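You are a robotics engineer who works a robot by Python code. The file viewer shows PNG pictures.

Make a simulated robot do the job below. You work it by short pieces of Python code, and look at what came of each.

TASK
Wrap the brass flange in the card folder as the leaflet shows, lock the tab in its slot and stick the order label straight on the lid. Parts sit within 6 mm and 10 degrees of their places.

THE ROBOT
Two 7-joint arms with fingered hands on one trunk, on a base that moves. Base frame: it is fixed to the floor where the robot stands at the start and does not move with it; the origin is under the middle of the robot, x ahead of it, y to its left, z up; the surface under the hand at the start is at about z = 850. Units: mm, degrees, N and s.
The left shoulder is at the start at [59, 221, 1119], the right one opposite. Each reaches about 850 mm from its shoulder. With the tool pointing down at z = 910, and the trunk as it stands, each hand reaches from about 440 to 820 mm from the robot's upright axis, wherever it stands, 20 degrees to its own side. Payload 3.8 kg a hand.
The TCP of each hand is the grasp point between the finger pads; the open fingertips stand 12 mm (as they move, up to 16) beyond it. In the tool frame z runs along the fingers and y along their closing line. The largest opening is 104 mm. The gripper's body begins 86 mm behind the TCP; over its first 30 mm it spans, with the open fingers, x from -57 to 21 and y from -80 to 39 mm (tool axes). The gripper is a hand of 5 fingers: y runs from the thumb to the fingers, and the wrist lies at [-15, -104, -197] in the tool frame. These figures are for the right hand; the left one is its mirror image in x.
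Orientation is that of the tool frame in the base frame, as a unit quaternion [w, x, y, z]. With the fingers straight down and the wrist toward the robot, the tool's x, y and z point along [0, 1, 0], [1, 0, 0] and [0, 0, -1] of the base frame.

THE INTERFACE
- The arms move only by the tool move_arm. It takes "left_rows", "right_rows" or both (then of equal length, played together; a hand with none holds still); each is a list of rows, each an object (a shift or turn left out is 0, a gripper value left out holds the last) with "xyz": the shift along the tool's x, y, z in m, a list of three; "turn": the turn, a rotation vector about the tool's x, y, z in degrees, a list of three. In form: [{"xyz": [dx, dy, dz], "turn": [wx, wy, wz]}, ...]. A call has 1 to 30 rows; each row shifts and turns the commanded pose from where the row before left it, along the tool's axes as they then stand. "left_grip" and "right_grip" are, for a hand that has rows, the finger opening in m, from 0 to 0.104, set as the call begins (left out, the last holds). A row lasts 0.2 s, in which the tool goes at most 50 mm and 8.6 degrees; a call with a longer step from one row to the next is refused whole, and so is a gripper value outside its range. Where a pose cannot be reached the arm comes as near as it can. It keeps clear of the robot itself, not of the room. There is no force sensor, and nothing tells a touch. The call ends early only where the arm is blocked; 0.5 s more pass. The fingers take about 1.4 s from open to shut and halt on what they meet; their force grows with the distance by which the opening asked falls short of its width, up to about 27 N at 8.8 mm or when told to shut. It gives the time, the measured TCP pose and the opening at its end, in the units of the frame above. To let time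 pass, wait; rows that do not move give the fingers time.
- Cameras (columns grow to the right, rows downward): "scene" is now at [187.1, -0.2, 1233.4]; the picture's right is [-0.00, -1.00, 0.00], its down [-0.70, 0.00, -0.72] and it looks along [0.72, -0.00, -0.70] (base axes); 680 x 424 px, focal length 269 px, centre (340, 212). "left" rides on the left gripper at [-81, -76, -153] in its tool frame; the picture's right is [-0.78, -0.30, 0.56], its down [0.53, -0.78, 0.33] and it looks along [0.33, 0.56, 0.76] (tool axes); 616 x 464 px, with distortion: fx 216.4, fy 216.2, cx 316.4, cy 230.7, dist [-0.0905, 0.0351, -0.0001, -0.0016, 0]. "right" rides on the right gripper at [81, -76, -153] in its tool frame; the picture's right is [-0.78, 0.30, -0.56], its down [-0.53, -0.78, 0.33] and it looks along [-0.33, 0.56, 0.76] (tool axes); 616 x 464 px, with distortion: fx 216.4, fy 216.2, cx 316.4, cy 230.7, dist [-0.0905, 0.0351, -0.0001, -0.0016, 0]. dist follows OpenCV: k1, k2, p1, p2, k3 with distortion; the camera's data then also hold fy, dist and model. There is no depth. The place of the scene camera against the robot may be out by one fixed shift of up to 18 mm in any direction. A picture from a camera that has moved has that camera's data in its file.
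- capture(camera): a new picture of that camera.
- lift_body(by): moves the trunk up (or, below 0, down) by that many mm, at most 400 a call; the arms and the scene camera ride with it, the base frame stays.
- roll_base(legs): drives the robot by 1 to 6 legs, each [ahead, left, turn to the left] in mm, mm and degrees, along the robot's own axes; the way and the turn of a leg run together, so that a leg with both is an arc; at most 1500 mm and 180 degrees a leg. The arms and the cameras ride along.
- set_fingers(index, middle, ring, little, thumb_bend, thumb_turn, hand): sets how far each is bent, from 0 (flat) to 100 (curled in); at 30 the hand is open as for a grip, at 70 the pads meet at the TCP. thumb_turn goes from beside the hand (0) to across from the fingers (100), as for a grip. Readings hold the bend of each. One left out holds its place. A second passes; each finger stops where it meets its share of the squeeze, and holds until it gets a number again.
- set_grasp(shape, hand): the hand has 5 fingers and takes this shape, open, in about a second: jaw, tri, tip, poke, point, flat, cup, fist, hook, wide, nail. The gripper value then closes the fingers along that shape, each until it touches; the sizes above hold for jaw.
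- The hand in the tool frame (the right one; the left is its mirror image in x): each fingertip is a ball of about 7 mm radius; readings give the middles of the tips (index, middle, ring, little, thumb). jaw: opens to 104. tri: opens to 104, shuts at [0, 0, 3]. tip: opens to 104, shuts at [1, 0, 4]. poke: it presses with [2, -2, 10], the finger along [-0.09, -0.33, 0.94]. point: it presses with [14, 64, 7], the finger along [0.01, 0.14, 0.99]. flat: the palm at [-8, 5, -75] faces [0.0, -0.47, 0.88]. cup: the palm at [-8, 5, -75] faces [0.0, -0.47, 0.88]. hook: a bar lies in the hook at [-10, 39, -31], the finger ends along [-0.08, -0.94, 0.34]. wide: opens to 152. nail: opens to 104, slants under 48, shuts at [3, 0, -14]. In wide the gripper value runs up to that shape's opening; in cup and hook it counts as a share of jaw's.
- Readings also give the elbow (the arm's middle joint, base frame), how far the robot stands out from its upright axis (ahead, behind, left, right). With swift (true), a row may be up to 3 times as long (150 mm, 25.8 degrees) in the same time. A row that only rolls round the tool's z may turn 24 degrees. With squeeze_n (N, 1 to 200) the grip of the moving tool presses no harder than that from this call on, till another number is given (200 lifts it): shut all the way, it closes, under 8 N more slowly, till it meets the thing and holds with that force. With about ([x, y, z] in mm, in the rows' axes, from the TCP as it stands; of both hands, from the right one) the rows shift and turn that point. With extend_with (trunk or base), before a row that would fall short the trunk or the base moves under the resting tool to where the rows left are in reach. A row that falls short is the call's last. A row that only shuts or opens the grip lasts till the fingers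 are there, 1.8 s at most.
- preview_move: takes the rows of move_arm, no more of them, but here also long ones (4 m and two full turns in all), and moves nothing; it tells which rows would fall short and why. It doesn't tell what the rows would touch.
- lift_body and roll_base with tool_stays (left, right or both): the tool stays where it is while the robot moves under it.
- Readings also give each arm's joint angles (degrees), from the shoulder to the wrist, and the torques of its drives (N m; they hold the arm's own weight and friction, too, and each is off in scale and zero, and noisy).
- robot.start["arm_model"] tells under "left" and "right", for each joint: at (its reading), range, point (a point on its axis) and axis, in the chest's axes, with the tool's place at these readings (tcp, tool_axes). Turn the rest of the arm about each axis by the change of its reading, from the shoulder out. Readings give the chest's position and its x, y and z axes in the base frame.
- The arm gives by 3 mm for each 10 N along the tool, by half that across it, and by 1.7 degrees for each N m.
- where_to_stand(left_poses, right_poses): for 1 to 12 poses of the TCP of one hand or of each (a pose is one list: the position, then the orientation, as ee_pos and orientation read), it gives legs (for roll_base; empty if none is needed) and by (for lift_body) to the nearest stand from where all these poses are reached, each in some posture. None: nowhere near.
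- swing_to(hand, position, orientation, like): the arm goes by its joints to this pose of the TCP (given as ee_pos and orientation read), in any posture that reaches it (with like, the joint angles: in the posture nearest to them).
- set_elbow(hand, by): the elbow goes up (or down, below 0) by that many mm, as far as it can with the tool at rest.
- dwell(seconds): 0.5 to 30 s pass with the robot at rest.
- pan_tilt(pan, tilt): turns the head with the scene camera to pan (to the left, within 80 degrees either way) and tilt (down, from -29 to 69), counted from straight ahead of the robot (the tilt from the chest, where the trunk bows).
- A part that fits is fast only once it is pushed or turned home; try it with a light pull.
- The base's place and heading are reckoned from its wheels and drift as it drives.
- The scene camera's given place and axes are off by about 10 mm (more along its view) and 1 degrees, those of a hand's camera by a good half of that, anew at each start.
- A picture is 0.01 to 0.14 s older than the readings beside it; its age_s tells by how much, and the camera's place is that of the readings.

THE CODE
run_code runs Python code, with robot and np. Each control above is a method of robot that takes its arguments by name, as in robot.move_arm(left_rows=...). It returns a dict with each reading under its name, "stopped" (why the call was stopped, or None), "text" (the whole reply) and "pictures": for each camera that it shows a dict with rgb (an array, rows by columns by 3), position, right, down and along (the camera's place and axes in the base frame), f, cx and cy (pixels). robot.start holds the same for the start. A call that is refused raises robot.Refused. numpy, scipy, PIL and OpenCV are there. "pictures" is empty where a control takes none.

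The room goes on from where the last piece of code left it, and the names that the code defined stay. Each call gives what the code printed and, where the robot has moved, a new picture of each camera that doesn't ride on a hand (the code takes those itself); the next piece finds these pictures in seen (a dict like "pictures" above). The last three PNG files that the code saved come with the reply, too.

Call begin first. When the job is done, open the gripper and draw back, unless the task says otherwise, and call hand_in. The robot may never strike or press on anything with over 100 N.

Request:
begin()

```text
The code runs in /workdir/runs/start0.
clock: 0.0
left_ee_pos: [521.8, 169.7, 1175.5]
left_orientation: [0.0, 0.707, 0.708, 0.0]
left_finger_gap: 103.6
left_shape: jaw
left_bend: [30.0, 30.0, 30.0, 30.0, 30.0, 97.0]
left_fingertips: [[-5.6, 58.4, 3.5], [10.6, 59.1, 4.6], [28.4, 59.8, -0.5], [42.1, 57.0, -18.9], [0.2, -58.9, 2.7]]
left_joint angles: [97.4, 36.6, -41.2, 101.4, 61.3, -115.2, 44.7]
left_joint torques: [14.24, 0.06, 5.37, 0.73, -0.51, 0.48, 0.16]
left_elbow: [303.8, 375.5, 1130.8]
right_ee_pos: [509.4, -251.4, 1175.8]
right_orientation: [0.0, 0.707, 0.707, 0.0]
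right_finger_gap: 103.4
right_shape: jaw
right_bend: [30.0, 30.0, 30.0, 30.0, 30.0, 97.0]
right_fingertips: [[5.9, 57.8, 3.2], [-10.7, 59.5, 4.5], [-27.7, 59.1, 0.0], [-42.4, 56.0, -18.3], [-0.1, -59.3, 2.2]]
right_joint angles: [96.7, 50.9, -39.8, 103.7, -110.8, 110.7, -142.0]
right_joint torques: [13.54, 0.97, 5.7, 1.27, -0.29, -0.58, 0.04]
right_elbow: [259.5, -434.2, 1131.2]
trunk travel left (down, up): [-200.0, 256.0]
robot x, y, heading: [2.2, -0.7, -0.1]
stands out: [597.0, 316.0, 459.0, 516.0]
chest position: [20.6, -0.1, 1126.9]
chest axes: [[0.9851, 0.0, -0.1722], [0.0, 1.0, 0.0], [0.1722, 0.0, 0.9851]]
head pan, tilt: [-0.1, 34.2]
at 0 s; pictures: scene
```

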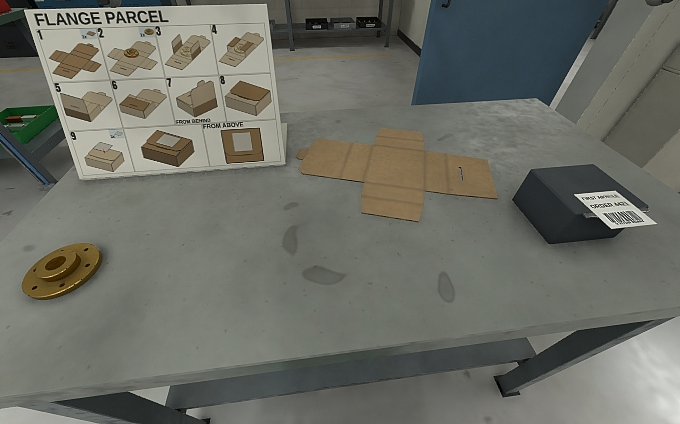

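```python
import numpy as np, cv2
from PIL import Image
print(robot.start.keys())
print(robot.start['arm_model'])
sc=robot.start['pictures']['scene']
print({k:v for k,v in sc.items() if k!='rgb'})
im=Image.fromarray(sc['rgb'])
im.crop((20,0,300,190)).resize((1400,950),Image.LANCZOS).save('a.png')
for c in ['left','right']:
    r=robot.capture(camera=c)
    p=r['pictures'][c]
    print({k:v for k,v in p.items() if k!='rgb'})
    Image.fromarray(p['rgb']).resize((1232,928),Image.LANCZOS).save(c+'.png')
```

```text
dict_keys(['stopped', 'text', 'clock', 'left_ee_pos', 'left_orientation', 'left_finger_gap', 'left_shape', 'left_bend', 'left_fingertips', 'left_joint angles', 'left_joint torques', 'left_elbow', 'right_ee_pos', 'right_orientation', 'right_finger_gap', 'right_shape', 'right_bend', 'right_fingertips', 'right_joint angles', 'right_joint torques', 'right_elbow', 'trunk travel left (down, up)', 'robot x, y, heading', 'stands out', 'chest position', 'chest axes', 'head pan, tilt', 'pictures', 'arm_model'])
{'left': {'at': [97.41, 36.56, -41.24, 101.42, 61.26, -115.17, 44.73], 'range': [[-66.0, 170.0], [-23.0, 147.0], [-147.0, 147.0], [2.0, 144.0], [-164.0, 164.0], [-115.0, 115.0], [-172.0, 172.0]], 'point': [[39.6, 152.1, 0.2], [39.6, 221.1, 0.2], [109.4, 273.3, 9.3], [280.9, 379.4, 54.1], [319.2, 326.7, 141.6], [347.9, 184.7, 311.1], [388.0, 184.7, 273.5]], 'axis': [[0.0, -1.0, 0.0], [-0.1293, 0.0, 0.9916], [-0.7965, -0.5957, -0.1039], [0.5294, -0.604, -0.5957], [-0.1287, 0.6369, -0.7601], [-0.4807, -0.7105, -0.5139], [-0.7303, 0.0, 0.6831]], 'slides': [False, False, False, False, False, False, False], 'tcp': [484.7, 169.7, 134.8], 'tool_axes': [[-0.0001, 1.0, -0.0001], [0.9851, 0.0001, 0.1722], [0.1722, -0.0001, -0.9851]]}, 'right': {'at': [96.66, 50.95, -39.83, 103.71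, -110.82, 110.75, -141.98], 'range': [[-66.0, 170.0], [-23.0, 147.0], [-147.0, 147.0], [2.0, 144.0], [-164.0, 164.0], [-115.0, 115.0], [-172.0, 172.0]], 'point': [[39.6, -152.1, 0.2], [39.6, -221.1, 0.2], [94.4, -289.1, 6.6], [234.3, -435.9, 45.9], [280.8, -394.9, 135.6], [335.5, -266.4, 309.5], [375.6, -266.5, 271.9]], 'axis': [[0.0, -1.0, 0.0], [0.1162, 0.0, -0.9932], [0.6257, -0.7766, 0.0732], [-0.6668, -0.4838, 0.5668], [0.2449, 0.5761, 0.7798], [-0.4208, 0.7877, -0.4498], [0.7301, -0.0002, -0.6833]], 'slides': [False, False, False, False, False, False, False], 'tcp': [472.2, -251.5, 133.1], 'tool_axes': [[0.0, 1.0, -0.0002], [0.9851, 0.0, 0.1718], [0.1718, -0.0002, -0.9851]]}}
{'position': array([ 1.8710e+02, -2.0000e-01,  1.2334e+03]), 'right': array([-9.e-04, -1.e+00,  1.e-04]), 'down': array([-6.961e-01,  5.000e-04, -7.180e-01]), 'along': array([ 0.718 , -0.0008, -0.6961]), 'f': 269.3, 'cx': 340.0, 'cy': 212.0, 'age_s': 0.017}
{'position': array([ 444.8,   87.9, 1327.5]), 'right': array([-0.2957, -0.7762, -0.5569]), 'down': array([-0.7782,  0.5338, -0.3308]), 'along': array([ 0.554 ,  0.3356, -0.7619]), 'f': 216.4, 'cx': 316.4, 'cy': 230.7, 'fy': 216.2, 'dist': array([-0.0905,  0.0351, -0.0001, -0.0016,  0.    ]), 'model': 'radial', 'age_s': 0.035}
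{'position': array([ 432.8, -170.9, 1328.4]), 'right': array([ 0.2966, -0.7755,  0.5573]), 'down': array([-0.7773, -0.5351, -0.3308]), 'along': array([ 0.5548, -0.3352, -0.7615]), 'f': 216.4, 'cx': 316.4, 'cy': 230.7, 'fy': 216.2, 'dist': array([-0.0905,  0.0351, -0.0001, -0.0016,  0.    ]), 'model': 'radial', 'age_s': 0.045}
at 0 s; pictures: a.png, left.png, right.png
```

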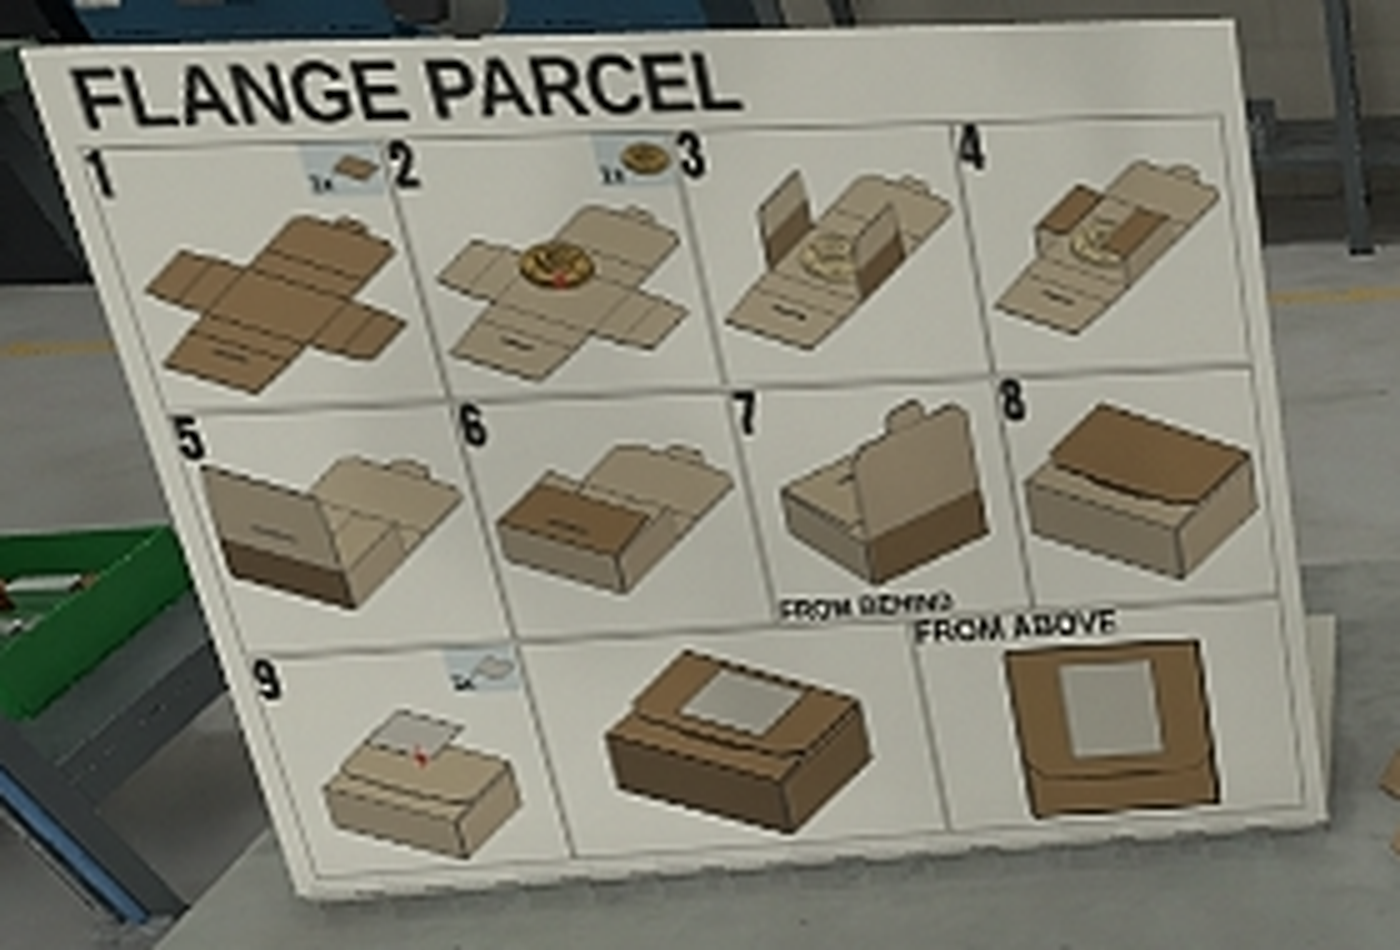

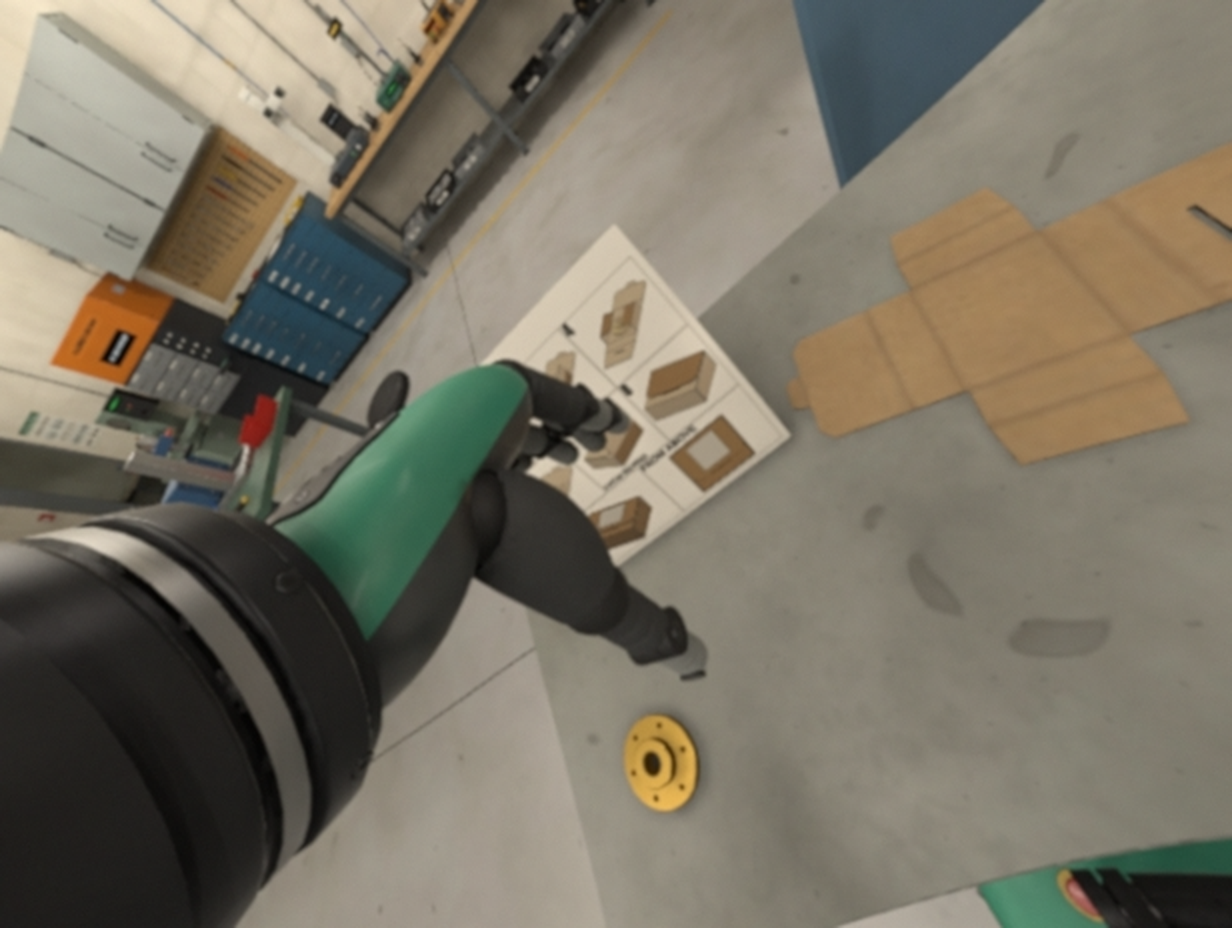

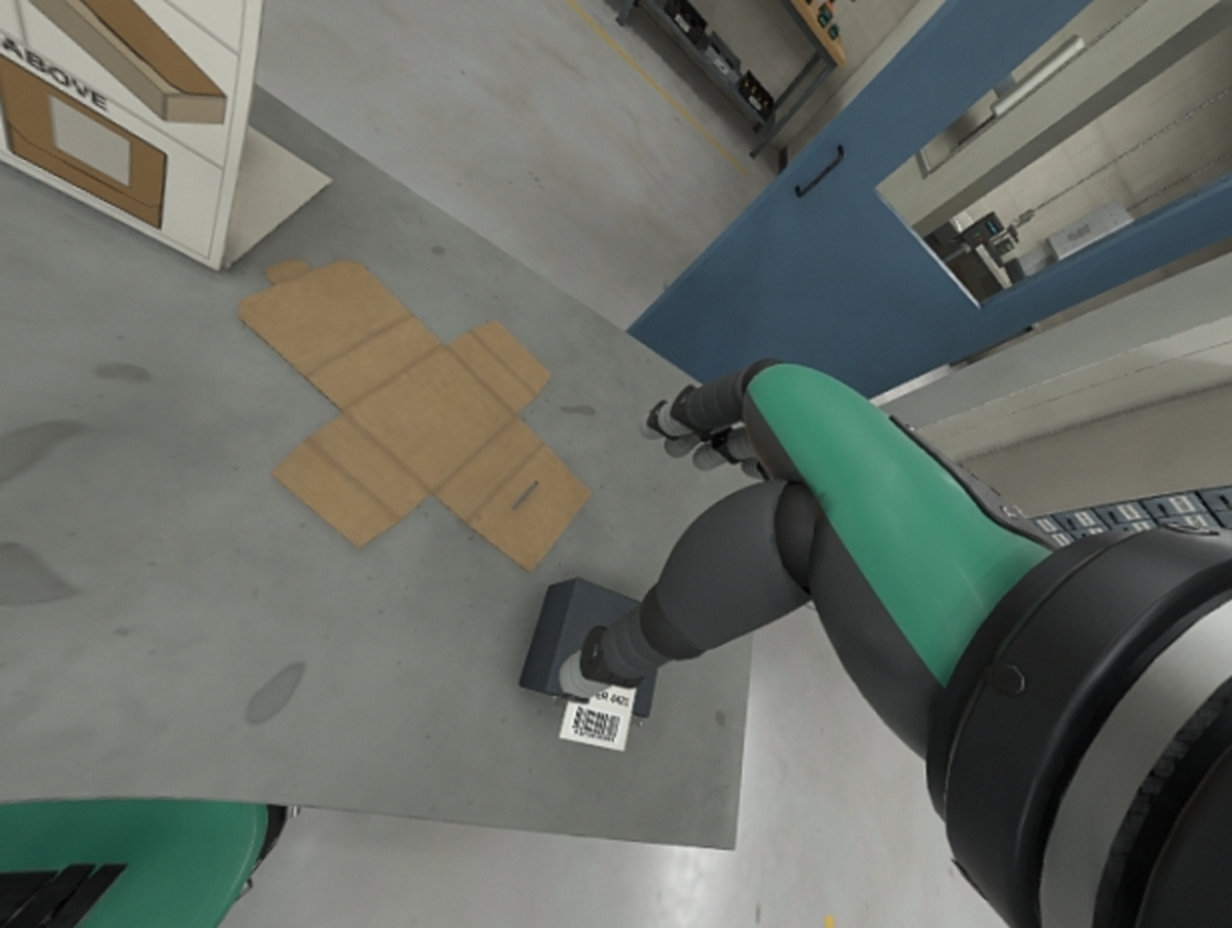

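```python
src = r'''
import numpy as np, cv2
from PIL import Image, ImageDraw
from scipy.spatial.transform import Rotation as Rot
np.set_printoptions(precision=1,suppress=True,linewidth=160)
def q2R(q): return Rot.from_quat([q[1],q[2],q[3],q[0]]).as_matrix()
def R2q(R):
    q=Rot.from_matrix(R).as_quat(); return [float(q[3]),float(q[0]),float(q[1]),float(q[2])]
def camR(p):
    R=np.array([p['right'],p['down'],p['along']],float)
    u,s,vt=np.linalg.svd(R); return u@vt
def camK(p): return np.array([[p['f'],0,p['cx']],[0,p.get('fy',p['f']),p['cy']],[0,0,1.]])
def proj(p,P):
    P=np.atleast_2d(np.array(P,float)); X=(P-p['position'])@camR(p).T
    x=X[:,0]/X[:,2]; y=X[:,1]/X[:,2]
    if 'dist' in p:
        k1,k2,p1,p2,k3=p['dist']; r2=x*x+y*y; f=1+k1*r2+k2*r2*r2+k3*r2**3
        x,y=x*f+2*p1*x*y+p2*(r2+2*x*x), y*f+p1*(r2+2*y*y)+2*p2*x*y
    uv=np.stack([x*p['f']+p['cx'],y*p.get('fy',p['f'])+p['cy']],1)
    uv[X[:,2]<=1]=-1e4
    return uv
def ray(p,uv):
    uv=np.atleast_2d(np.array(uv,float))
    d=np.array(p['dist'],float) if 'dist' in p else np.zeros(5)
    n=cv2.undistortPointsIter(uv.reshape(-1,1,2),camK(p),d,None,None,(3,50,1e-9)).reshape(-1,2)
    D=np.c_[n,np.ones(len(n))]@camR(p); return D/np.linalg.norm(D,axis=1)[:,None]
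def onz(p,uv,z):
    D=ray(p,uv); t=(z-p['position'][2])/D[:,2]; return p['position']+D*t[:,None]
def tri(obs):
    A=np.zeros((3,3));b=np.zeros(3)
    for p,uv in obs:
        d=ray(p,uv)[0]; M=np.eye(3)-np.outer(d,d); A+=M; b+=M@p['position']
    X=np.linalg.solve(A,b)
    return X,[float(np.linalg.norm(np.cross(X-p['position'],ray(p,uv)[0]))) for p,uv in obs]
def ortho(p,x0,x1,y0,y1,z,s=2,grid=50):
    # top view: up=+x, left=+y
    xs=x1-(np.arange(int((x1-x0)*s))+.5)/s; ys=y1-(np.arange(int((y1-y0)*s))+.5)/s
    X,Y=np.meshgrid(xs,ys,indexing='ij')
    uv=proj(p,np.c_[X.ravel(),Y.ravel(),np.full(X.size,z)]).astype(np.float32)
    im=cv2.remap(p['rgb'],uv[:,0].reshape(X.shape),uv[:,1].reshape(X.shape),cv2.INTER_CUBIC)
    im=np.ascontiguousarray(im)
    if grid:
        for x in range(int(np.ceil(x0/grid))*grid,int(x1),grid):
            r=int((x1-x)*s); cv2.line(im,(0,r),(14,r),(255,0,0),1); cv2.putText(im,str(x),(16,r+4),0,.45,(255,0,0),1)
            for y in range(int(np.ceil(y0/grid))*grid,int(y1),grid):
                cv2.drawMarker(im,(int((y1-y)*s),r),(0,0,255),0,6,1)
        for y in range(int(np.ceil(y0/grid))*grid,int(y1),grid):
            c=int((y1-y)*s); cv2.line(im,(c,0),(c,14),(255,0,0),1); cv2.putText(im,str(y),(c-12,28),0,.45,(255,0,0),1)
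    return im
def save(a,n,s=1):
    im=Image.fromarray(a)
    if s!=1: im=im.resize((int(im.width*s),int(im.height*s)),Image.LANCZOS)
    im.save(n)
def cap(c): return robot.capture(camera=c)['pictures'][c]
def crop(p,x0,y0,x1,y1,n,s=4,tick=10):
    a=p['rgb'] if isinstance(p,dict) else p
    im=np.array(Image.fromarray(a).crop((x0,y0,x1,y1)).resize((int((x1-x0)*s),int((y1-y0)*s)),Image.BICUBIC))
    if tick:
        for x in range((x0//tick+1)*tick,x1,tick):
            c=int((x-x0+.5)*s); cv2.line(im,(c,0),(c,6),(255,0,0),1)
            if x%(2*tick)==0: cv2.putText(im,str(x),(c-12,20),0,.4,(255,0,0),1)
        for y in range((y0//tick+1)*tick,y1,tick):
            c=int((y-y0+.5)*s); cv2.line(im,(0,c),(6,c),(255,0,0),1)
            if y%(2*tick)==0: cv2.putText(im,str(y),(8,c+4),0,.4,(255,0,0),1)
    if n: Image.fromarray(im).save(n)
    return im
'''
open('h1.py','w').write(src); exec(src)
S0=cap('scene');L0=cap('left');R0=cap('right')
for n,p in [('a',S0),('b',L0),('c',R0)]:
    save(ortho(p,300,950,-600,550,850,1.2),n+'.png')
```

```text
at 0 s; pictures: a.png, b.png, c.png
```

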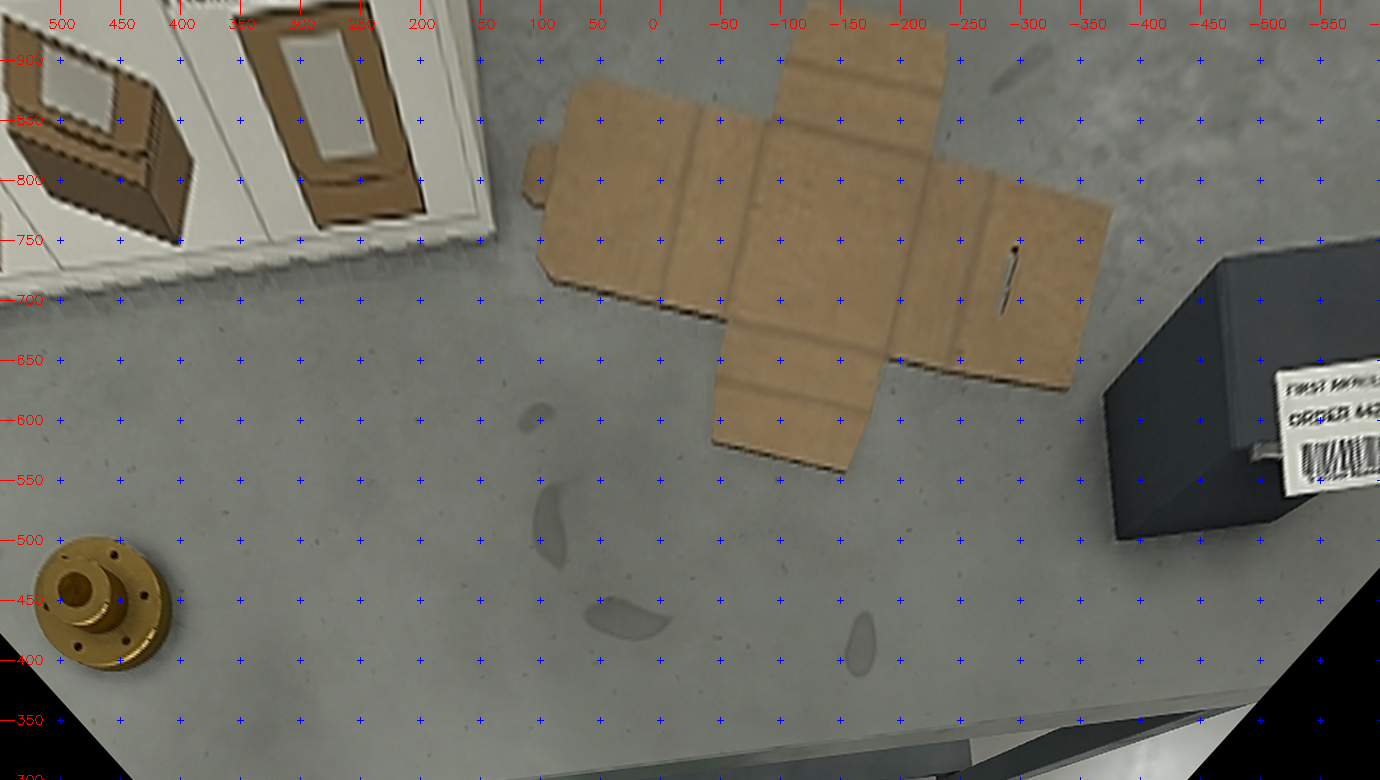

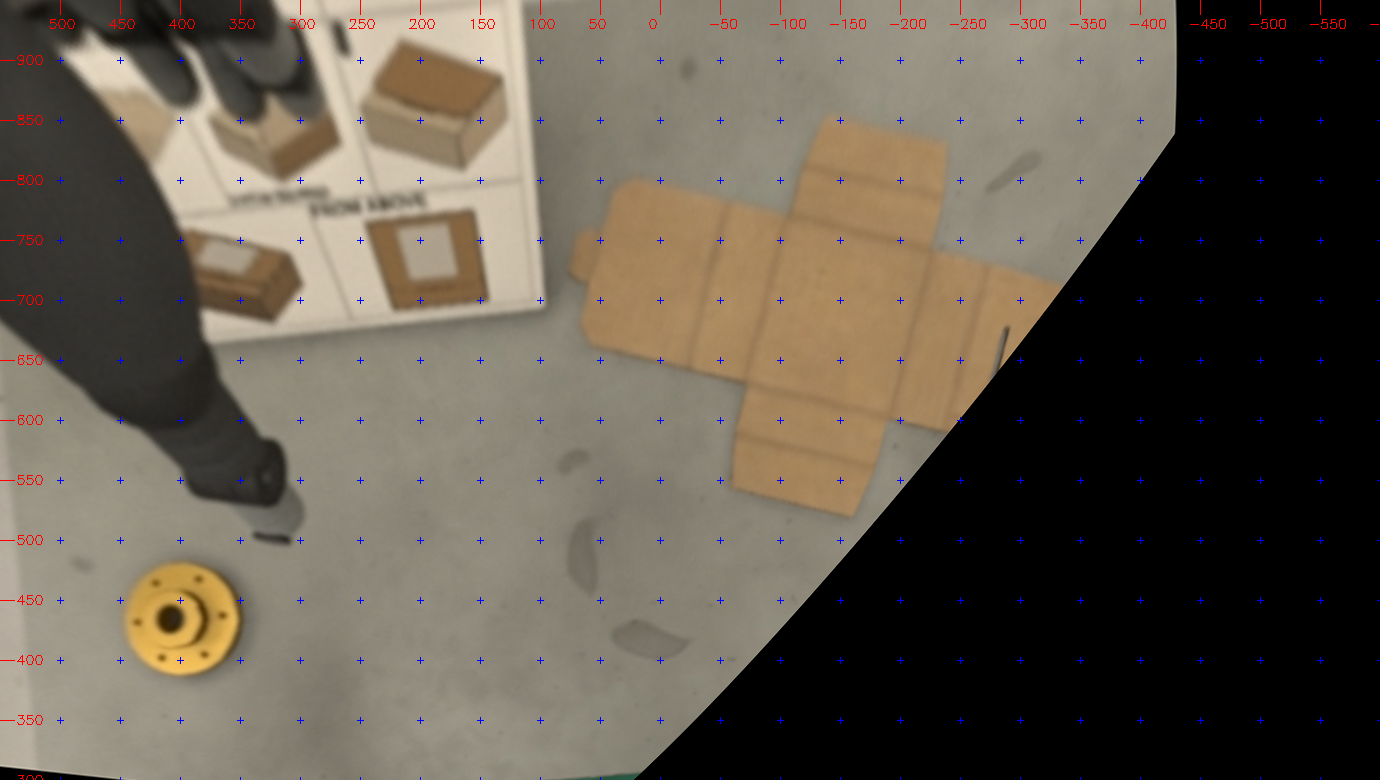

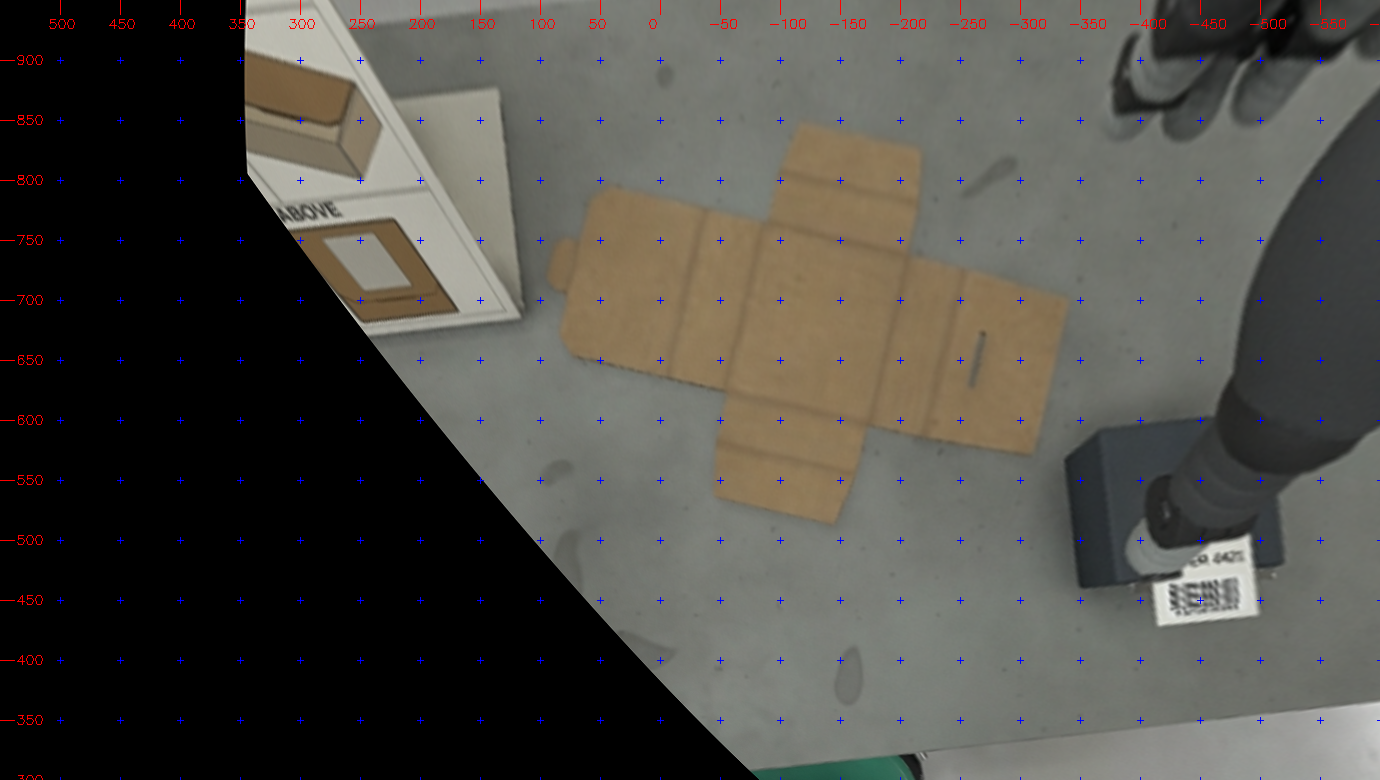

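```python
src2 = r'''
class G: pass
st=G(); st.r=None; st.cmd={}; st.log=[]
def upd(r):
    if 'left_ee_pos' in r: st.r=r
    if r.get('stopped'): print('STOPPED:',r['stopped'])
    return r
def meas(h): return np.array(st.r[h+'_ee_pos'],float), q2R(st.r[h+'_orientation'])
def sync(h=None):
    for k in ([h] if h else ['left','right']): st.cmd[k]=meas(k)
RD=np.array([[0,1,0],[1,0,0],[0,0,-1.]]).T
def Rz(a): return Rot.from_euler('z',a,degrees=True).as_matrix()
def Rx(a): return Rot.from_euler('x',a,degrees=True).as_matrix()
def Ry(a): return Rot.from_euler('y',a,degrees=True).as_matrix()
def Rax(ax,a): ax=np.array(ax,float); return Rot.from_rotvec(ax/np.linalg.norm(ax)*np.radians(a)).as_matrix()
def rv(R): return np.degrees(Rot.from_matrix(R).as_rotvec())
def interp(p0,R0,p1,R1,n):
    w=Rot.from_matrix(R0.T@R1).as_rotvec()
    return [(p0+(p1-p0)*i/n, R0@Rot.from_rotvec(w*i/n).as_matrix()) for i in range(1,n+1)]
def nsteps(p0,R0,p1,R1,v,w): return max(1,int(np.ceil(np.linalg.norm(p1-p0)/v-1e-6)),int(np.ceil(np.linalg.norm(rv(R0.T@R1))/w-1e-6)))
def torows(p,R,path):
    rows=[]
    for p1,R1 in path:
        rows.append({'xyz':[float(a) for a in R.T@(p1-p)/1000],'turn':[float(a) for a in rv(R.T@R1)]}); p,R=p1,R1
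    return rows
def play(paths,quiet=False,**kw):
    n=max(len(v) for v in paths.values())
    paths={h:list(v)+[v[-1]]*(n-len(v)) for h,v in paths.items()}
    for i in range(0,n,30):
        a={h+'_rows':torows(*st.cmd[h],v[i:i+30]) for h,v in paths.items()}
        r=upd(robot.move_arm(**a,**kw))
        if r.get('stopped'):
            print(r['text'][:600])
            for h in paths: sync(h)
            return False
        for h,v in paths.items(): st.cmd[h]=v[i:i+30][-1]
    if not quiet:
        for h in paths: rep(h)
    return True
def rep(h):
    p,R=meas(h); pc,Rc=st.cmd[h]
    print(h,'at',p,'err',p-pc,'rot',rv(R@Rc.T),'gap',st.r[h+'_finger_gap'],'j',np.round(st.r[h+'_joint angles']).astype(int))
def mkpath(h,wps,v=30,w=6):
    p,R=st.cmd[h]; path=[]
    for p1,R1 in wps:
        p1=p if p1 is None else np.array(p1,float); R1=R if R1 is None else R1
        path+=interp(p,R,p1,R1,nsteps(p,R,p1,R1,v,w)); p,R=p1,R1
    return path
def go(h,p=None,R=None,v=30,w=6,grip=None,**kw):
    if grip is not None: kw[h+'_grip']=grip/1000
    return play({h:mkpath(h,[(p,R)],v,w)},**kw)
def gos(h,wps,v=30,w=6,grip=None,**kw):
    if grip is not None: kw[h+'_grip']=grip/1000
    return play({h:mkpath(h,wps,v,w)},**kw)
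def rel(h,d,**kw): return go(h,st.cmd[h][0]+np.array(d,float),None,**kw)
def prev(h,wps,v=45,w=8):
    rows=torows(*st.cmd[h],[(np.array(p,float),R) for p,R in wps])
    r=robot.preview_move(**{h+'_rows':rows}); return r['text']
def snap(c):
    r=robot.capture(camera=c); p=dict(r['pictures'][c])
    if 'left_ee_pos' in r: st.r=r
    p['cam']=c
    if c!='scene': p['tp'],p['tR']=meas(c); p['tips']=np.array(st.r[c+'_fingertips'])
    p['r']={k:v for k,v in st.r.items() if k not in('pictures','text','arm_model')}
    return p
'''
open('h2.py','w').write(src2); exec(src2)
st.r=robot.start; sync()
r=robot.capture(camera='left'); print(r.keys()); print(r['text'])
for h in ['left','right']: st.cmd[h]=(st.cmd[h][0],st.cmd[h][1])
CAL=[snap('right'),snap('left'),snap('scene')]
# leaflet corners
print(tri([(S0,(267,4)),(L0,(307.5,112.5))]), tri([(S0,(285,164)),(L0,(395,217.5)),(R0,(110,134))]))
print(tri([(S0,(361,212)),(L0,(512,231)),(R0,(137,237))]))
print(prev('right',[([560,-220,1080],RD)]))
```

```text
dict_keys(['stopped', 'text', 'taken', 'pictures'])
taken
(array([ 718.5,  110.3, 1174.8]), [3.8567441331754138, 3.8567441331751953]) (array([666.2, 100.1, 902.1]), [17.366772743083406, 4.6559301935310655, 13.37119450975089])
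(array([534.3, -48.8, 890.1]), [11.190439916194629, 1.5913656539155459, 11.008297087676054])
every row is in reach
right fingertips at the last pose, as now bent (base frame): [[617.0, -214.0, 1077.0], [618.0, -231.0, 1076.0], [618.0, -248.0, 1080.0], [616.0, -263.0, 1099.0], [500.0, -220.0, 1078.0]]
at 0 s; pictures: scene
```

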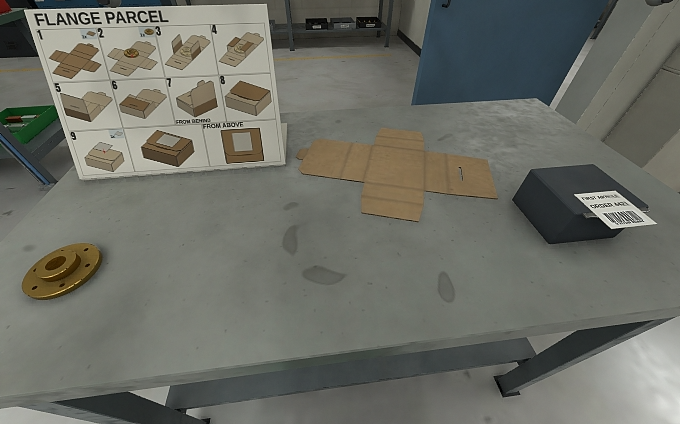

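```python
poses=[([560,-260,1080],RD),([640,-240,1060],Rz(25)@RD),([620,-120,1060],Rz(30)@RD),([560,-130,1060],RD),([520,-200,1060],Rz(-20)@RD)]
for p,R in poses: print(prev('right',[(p,R)]).split('\n')[0])
for i,(p,R) in enumerate(poses):
    if not go('right',p,R): break
    robot.dwell(seconds=0.5)
    CAL.append(snap('right'))
ims=[c['rgb'] for c in CAL[3:]]
while len(ims)<6: ims.append(ims[0]*0)
save(np.vstack([np.hstack(ims[:3]),np.hstack(ims[3:6])]),'a.png')
```

```text
every row is in reach
right hand would fall short: row 1 (row 1: joint 7 at its end (1 is at the shoulder); short by 10.0 mm and 1.0 degrees; another posture of the arm reaches the last pose; with extend_with the robot looks for a place from which the rows are in reach)
every row is in reach
every row is in reach
every row is in reach
right at [ 558.7 -259.9 1079.7] err [-1.3  0.1 -0.3] rot [0. 0. 0.] gap 103.8 j [  90   57  -51  104 -113   93 -142]
right at [ 634.4 -242.3 1058.3] err [-5.6 -2.3 -1.7] rot [-0.3  0.  -1.7] gap 103.8 j [ 103   50  -70   81  -97   76 -172]
right at [ 617.9 -122.8 1062.6] err [-2.1 -2.8  2.6] rot [-0.2  0.1 -2.1] gap 103.8 j [ 104   40  -71   86 -100   76 -162]
right at [ 557.6 -130.9 1060.2] err [-2.4 -0.9  0.2] rot [-0.2 -0.3 -2.1] gap 103.8 j [ 107   44  -75  105 -113   90 -120]
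right at [ 514.6 -198.4 1061.6] err [-5.4  1.6  1.6] rot [ 0.3 -0.1 -2.2] gap 103.8 j [ 108   54  -74  116 -113  102 -103]
at 10 s; pictures: scene, a.png
```

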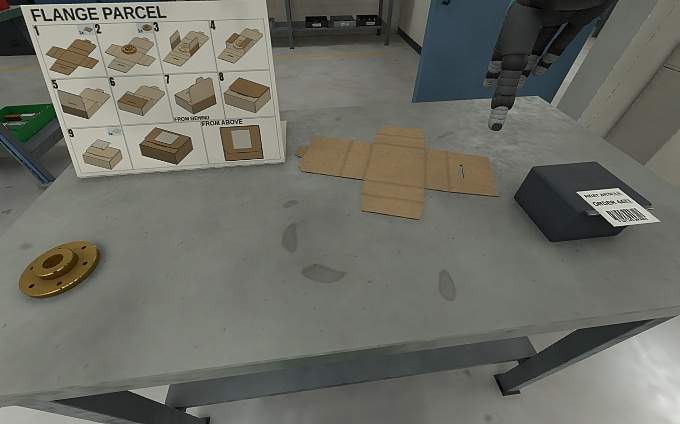

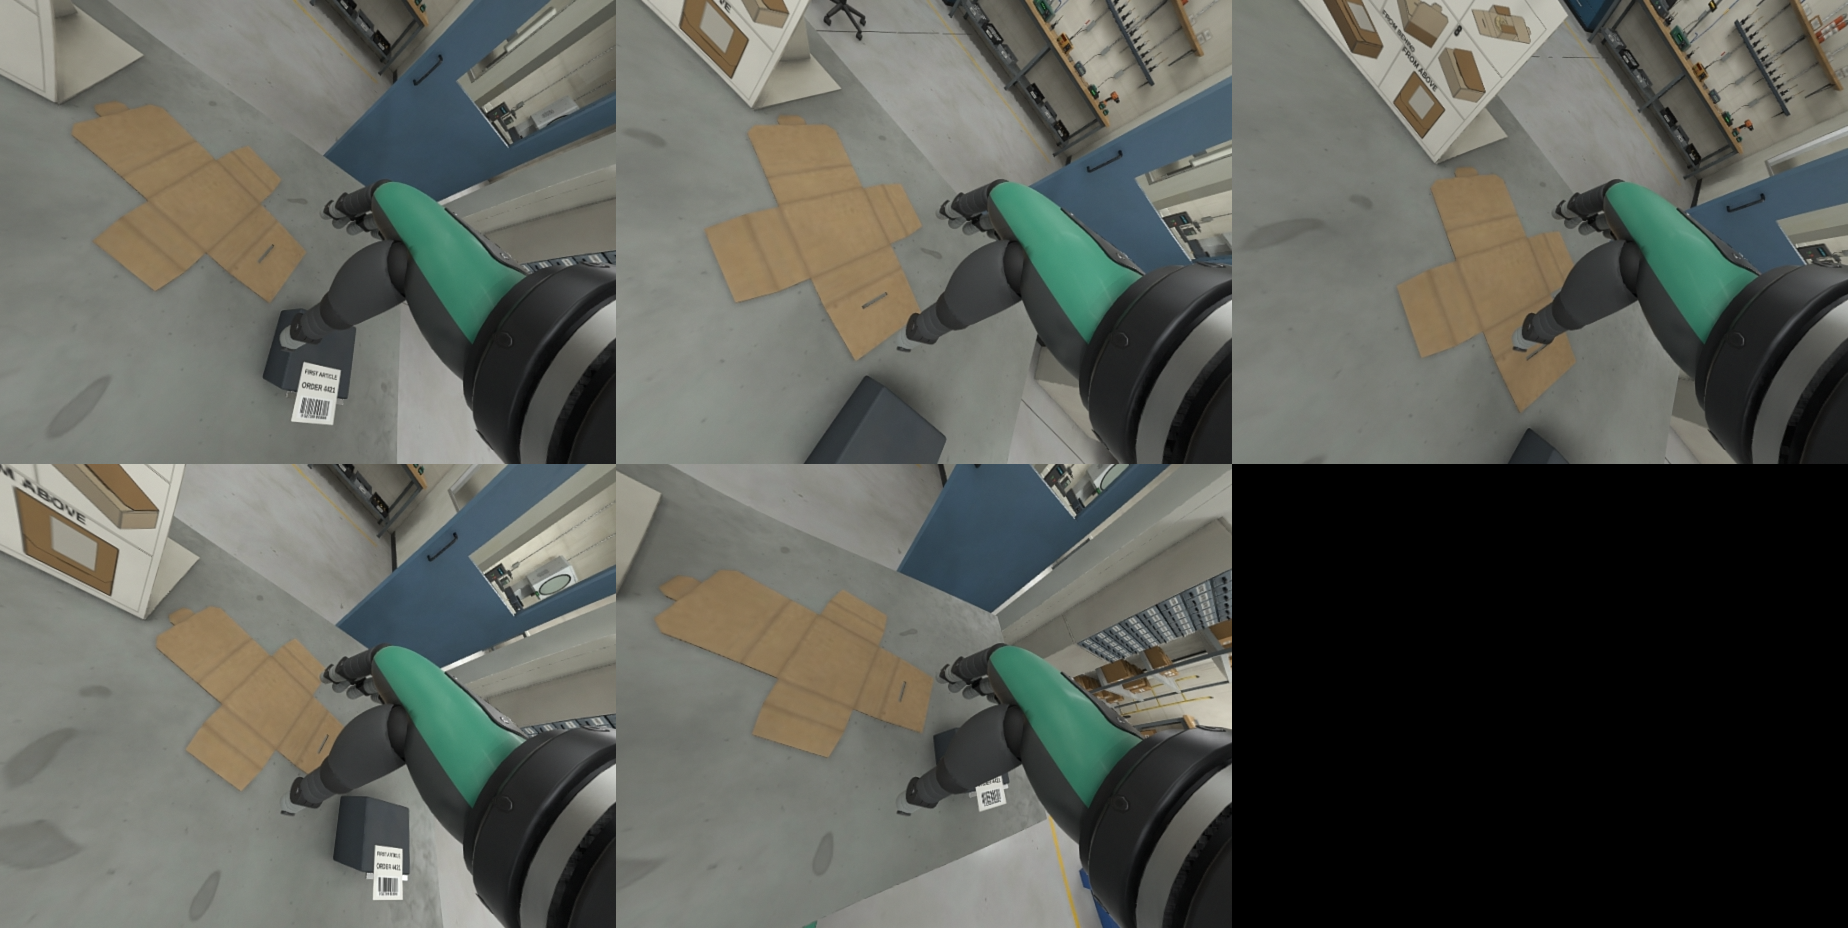

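```python
src3 = r'''
AM=robot.start['arm_model']
def chest():
    return np.array(st.r['chest position']), np.array(st.r['chest axes']).T
def fk(h,q,ch=None,allp=False):
    m=AM[h]; R=np.eye(3); t=np.zeros(3); pts=[]; axs=[]
    for i in range(7):
        a=np.array(m['axis'][i]); a=a/np.linalg.norm(a); p=np.array(m['point'][i])
        pts.append(R@p+t); axs.append(R@a)
        Ri=Rot.from_rotvec(a*np.radians(q[i]-m['at'][i])).as_matrix()
        t=R@(p-Ri@p)+t; R=R@Ri
    cp,cR=ch if ch is not None else chest()
    P=cp+cR@(R@np.array(m['tcp'])+t); RR=cR@R@np.array(m['tool_axes']).T
    if allp: return P,RR,[cp+cR@x for x in pts],[cR@a for a in axs]
    return P,RR
def ik(h,p,R,q0,ch=None,it=80):
    q=np.array(q0,float); rg=np.array(AM[h]['range'])
    for k in range(it):
        P,RR,pts,axs=fk(h,q,ch,True)
        e=np.r_[np.array(p)-P,300*Rot.from_matrix(R@RR.T).as_rotvec()]
        if np.linalg.norm(e)<0.3: break
        J=np.array([np.r_[np.cross(a,P-x),300*a] for a,x in zip(axs,pts)]).T
        w=np.ones(7)
        for _ in range(3):
            Jw=J*w; dq=np.degrees(w*(Jw.T@np.linalg.solve(Jw@Jw.T+100*np.eye(6),e)))
            bad=((q<=rg[:,0]+2.01)&(dq<0))|((q>=rg[:,1]-2.01)&(dq>0))
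            if not bad.any(): break
            w[bad]=0
        dq*=min(1,20/max(1e-9,abs(dq).max()))
        q=np.clip(q+dq,rg[:,0]+2,rg[:,1]-2)
    return q,np.linalg.norm(e)
def fgo(h,p=None,R=None,**kw):
    sync(h); return go(h,p,R,**kw)
def wait(s=0.5): upd(robot.dwell(seconds=s))
'''
open('h3.py','w').write(src3); exec(src3)
wait()
for h in ['left','right']:
    P,RR=fk(h,st.r[h+'_joint angles']); print(h,P-meas(h)[0],rv(RR@meas(h)[1].T))
print(st.r['chest position'],st.r['chest axes'],st.r['trunk travel left (down, up)'],st.r['robot x, y, heading'])
fgo('right',[480,-330,1100],RD)
CAL.append(snap('right'))
poses=[([480,170,1080],RD),([500,60,1060],Rz(-30)@RD),([560,-20,1060],Rz(-45)@RD),([540,-120,1060],Rz(-25)@RD)]
for p,R in poses: print(prev('left',[(p,R)]).split('\n')[0])
```

```text
left [-0.4 -0.3 -0.9] [-0.   0.1 -0.1]
right [ 1.1  0.1 -1.3] [-0.1 -0.   0.1]
[21.9, -0.3, 1122.1] [[0.9843, 0.0, -0.1764], [0.0, 1.0, 0.0], [0.1764, 0.0, 0.9843]] [-200.0, 256.0] [2.2, -0.7, -0.1]
right at [ 481.1 -330.9 1100.2] err [ 1.1 -0.9  0.2] rot [-0.2  0.   0.2] gap 103.8 j [ 105   80  -65  115  -97   86 -146]
every row is in reach
every row is in reach
every row is in reach
every row is in reach
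at 12 s; pictures: scene
```

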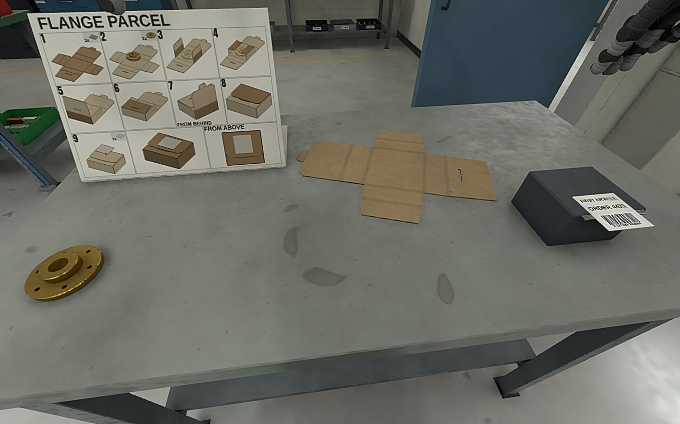

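```python
n0=len(CAL)
poses=[([480,170,1080],RD),([500,60,1060],Rz(-30)@RD),([560,-20,1060],Rz(-45)@RD),([520,-90,1060],Rz(-25)@RD),([450,100,1060],Rz(-55)@RD),([450,280,1080],RD)]
for i,(p,R) in enumerate(poses):
    if not fgo('left',p,R): break
    wait()
    CAL.append(snap('left'))
ims=[c['rgb'] for c in CAL[n0:]]
while len(ims)<6: ims.append(ims[0]*0)
save(np.vstack([np.hstack(ims[:3]),np.hstack(ims[3:6])]),'a.png')
CAL.append(snap('scene'))
```

```text
left at [ 480.8  168.7 1080.9] err [ 0.8 -1.3  0.9] rot [-0.   0.   0.1] gap 103.6 j [  94   54  -55  122   69 -101   58]
left at [ 498.4   59.7 1059.7] err [-1.6 -0.3 -0.3] rot [-0.1  0.2 -0.2] gap 103.6 j [ 92  40 -57 113  72 -88  36]
left at [ 558.9  -18.  1059. ] err [-1.1  2.  -1. ] rot [ 0.1 -0.1  0. ] gap 103.6 j [ 95  24 -61  90  74 -82  17]
left at [ 518.4  -90.6 1060.3] err [-1.6 -0.6  0.3] rot [-0.2  0.   0.1] gap 103.6 j [ 99  13 -66  93  61 -90  49]
left at [ 448.2   99.9 1060.7] err [-1.8 -0.1  0.7] rot [-0.  -0.3  0.2] gap 103.6 j [ 85  52 -49 119  90 -83   9]
left at [ 451.6  278.5 1079. ] err [ 1.6 -1.5 -1. ] rot [-0.2  0.2  0.2] gap 103.6 j [ 84  77 -43 126  79 -92  44]
at 25 s; pictures: scene, a.png
```

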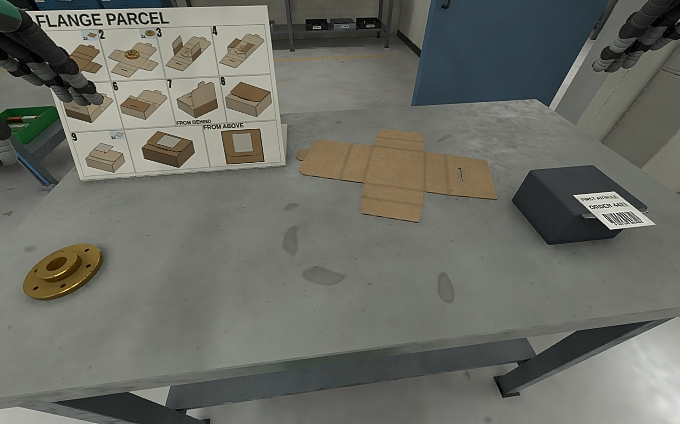

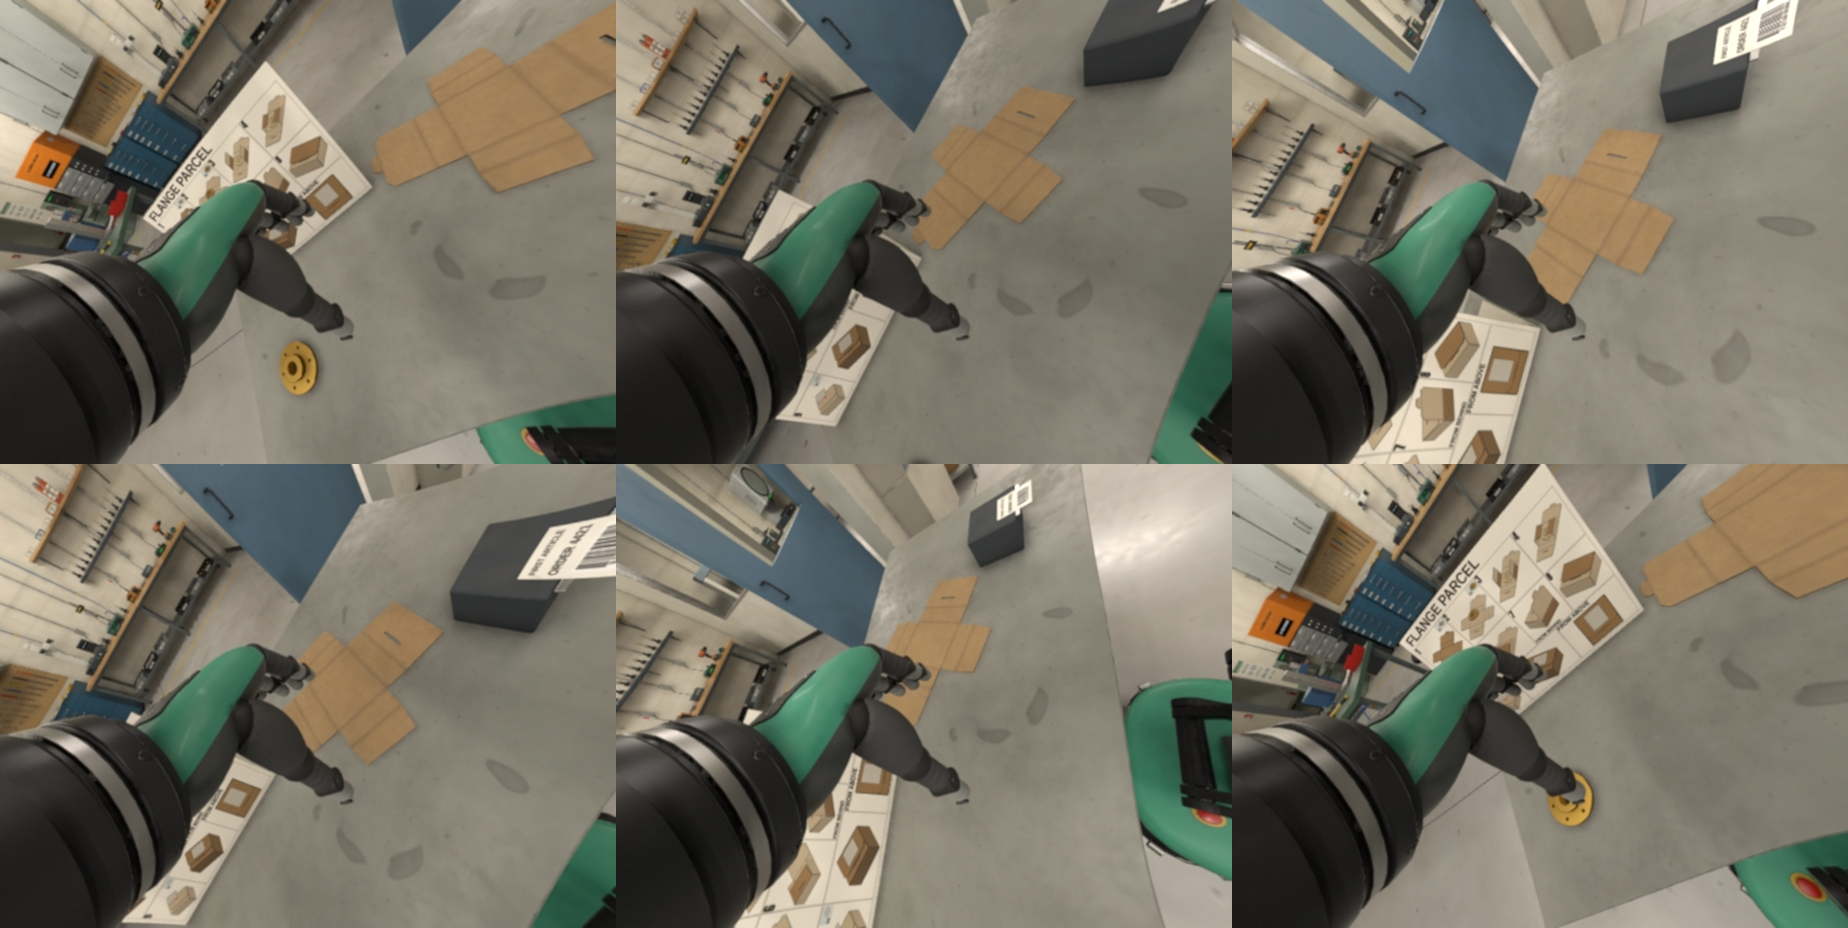

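```python
from scipy.optimize import least_squares
import scipy.sparse as sp
CORR={c:np.zeros(6) for c in ['left','right','scene']}
def fix(p,c=None):
    c=CORR[p['cam']] if c is None else c
    R=camR(p); q=dict(p)
    R2=Rot.from_rotvec(np.radians(c[3:6])).as_matrix()@R
    q['position']=p['position']+R.T@c[:3]; q['right'],q['down'],q['along']=R2
    return q
def handmask(p):
    m=np.full(p['rgb'].shape[:2],255,np.uint8)
    if p['cam']=='scene': return m
    poly=np.array([[616,255],[520,255],[440,190],[375,170],[315,195],[320,240],[340,250],[270,330],[275,362],[310,358],[400,310],[455,390],[480,464],[616,464]])
    if p['cam']=='left': poly=np.c_[633-poly[:,0],poly[:,1]]; poly[0,0]=0;poly[-1,0]=0;poly[0,1]=240;poly[1,1]=240
    cv2.fillPoly(m,[poly],0); return m
def orth_g(p,z,s=1.):
    x0,x1,y0,y1=330,900,-450,480
    o=ortho(p,x0,x1,y0,y1,z,s,0); q=dict(p); q['rgb']=np.dstack([handmask(p)]*3)
    m=ortho(q,x0,x1,y0,y1,z,s,0)[:,:,0]>200
    g=cv2.cvtColor(o,cv2.COLOR_RGB2GRAY).astype(np.float32)
    g=cv2.GaussianBlur(g,(0,0),1.2)
    col=cv2.GaussianBlur(o[:,:,0].astype(np.float32)-o[:,:,2],(0,0),1.2)
    return np.dstack([g,col]),m,o
def o2w(c,r,z): return np.array([900-(r+.5),480-(c+.5),z])
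ZT=880
OG=[orth_g(fix(p),ZT) for p in CAL]
save(np.vstack([np.hstack([OG[i][2] for i in (0,1)]),np.hstack([OG[i][2] for i in (2,3)])]),'a.png',0.8)
print([ (i,p['cam']) for i,p in enumerate(CAL)])
```

```text
[(0, 'right'), (1, 'left'), (2, 'scene'), (3, 'right'), (4, 'right'), (5, 'right'), (6, 'right'), (7, 'right'), (8, 'right'), (9, 'left'), (10, 'left'), (11, 'left'), (12, 'left'), (13, 'left'), (14, 'left'), (15, 'scene')]
at 25 s; pictures: a.png
```

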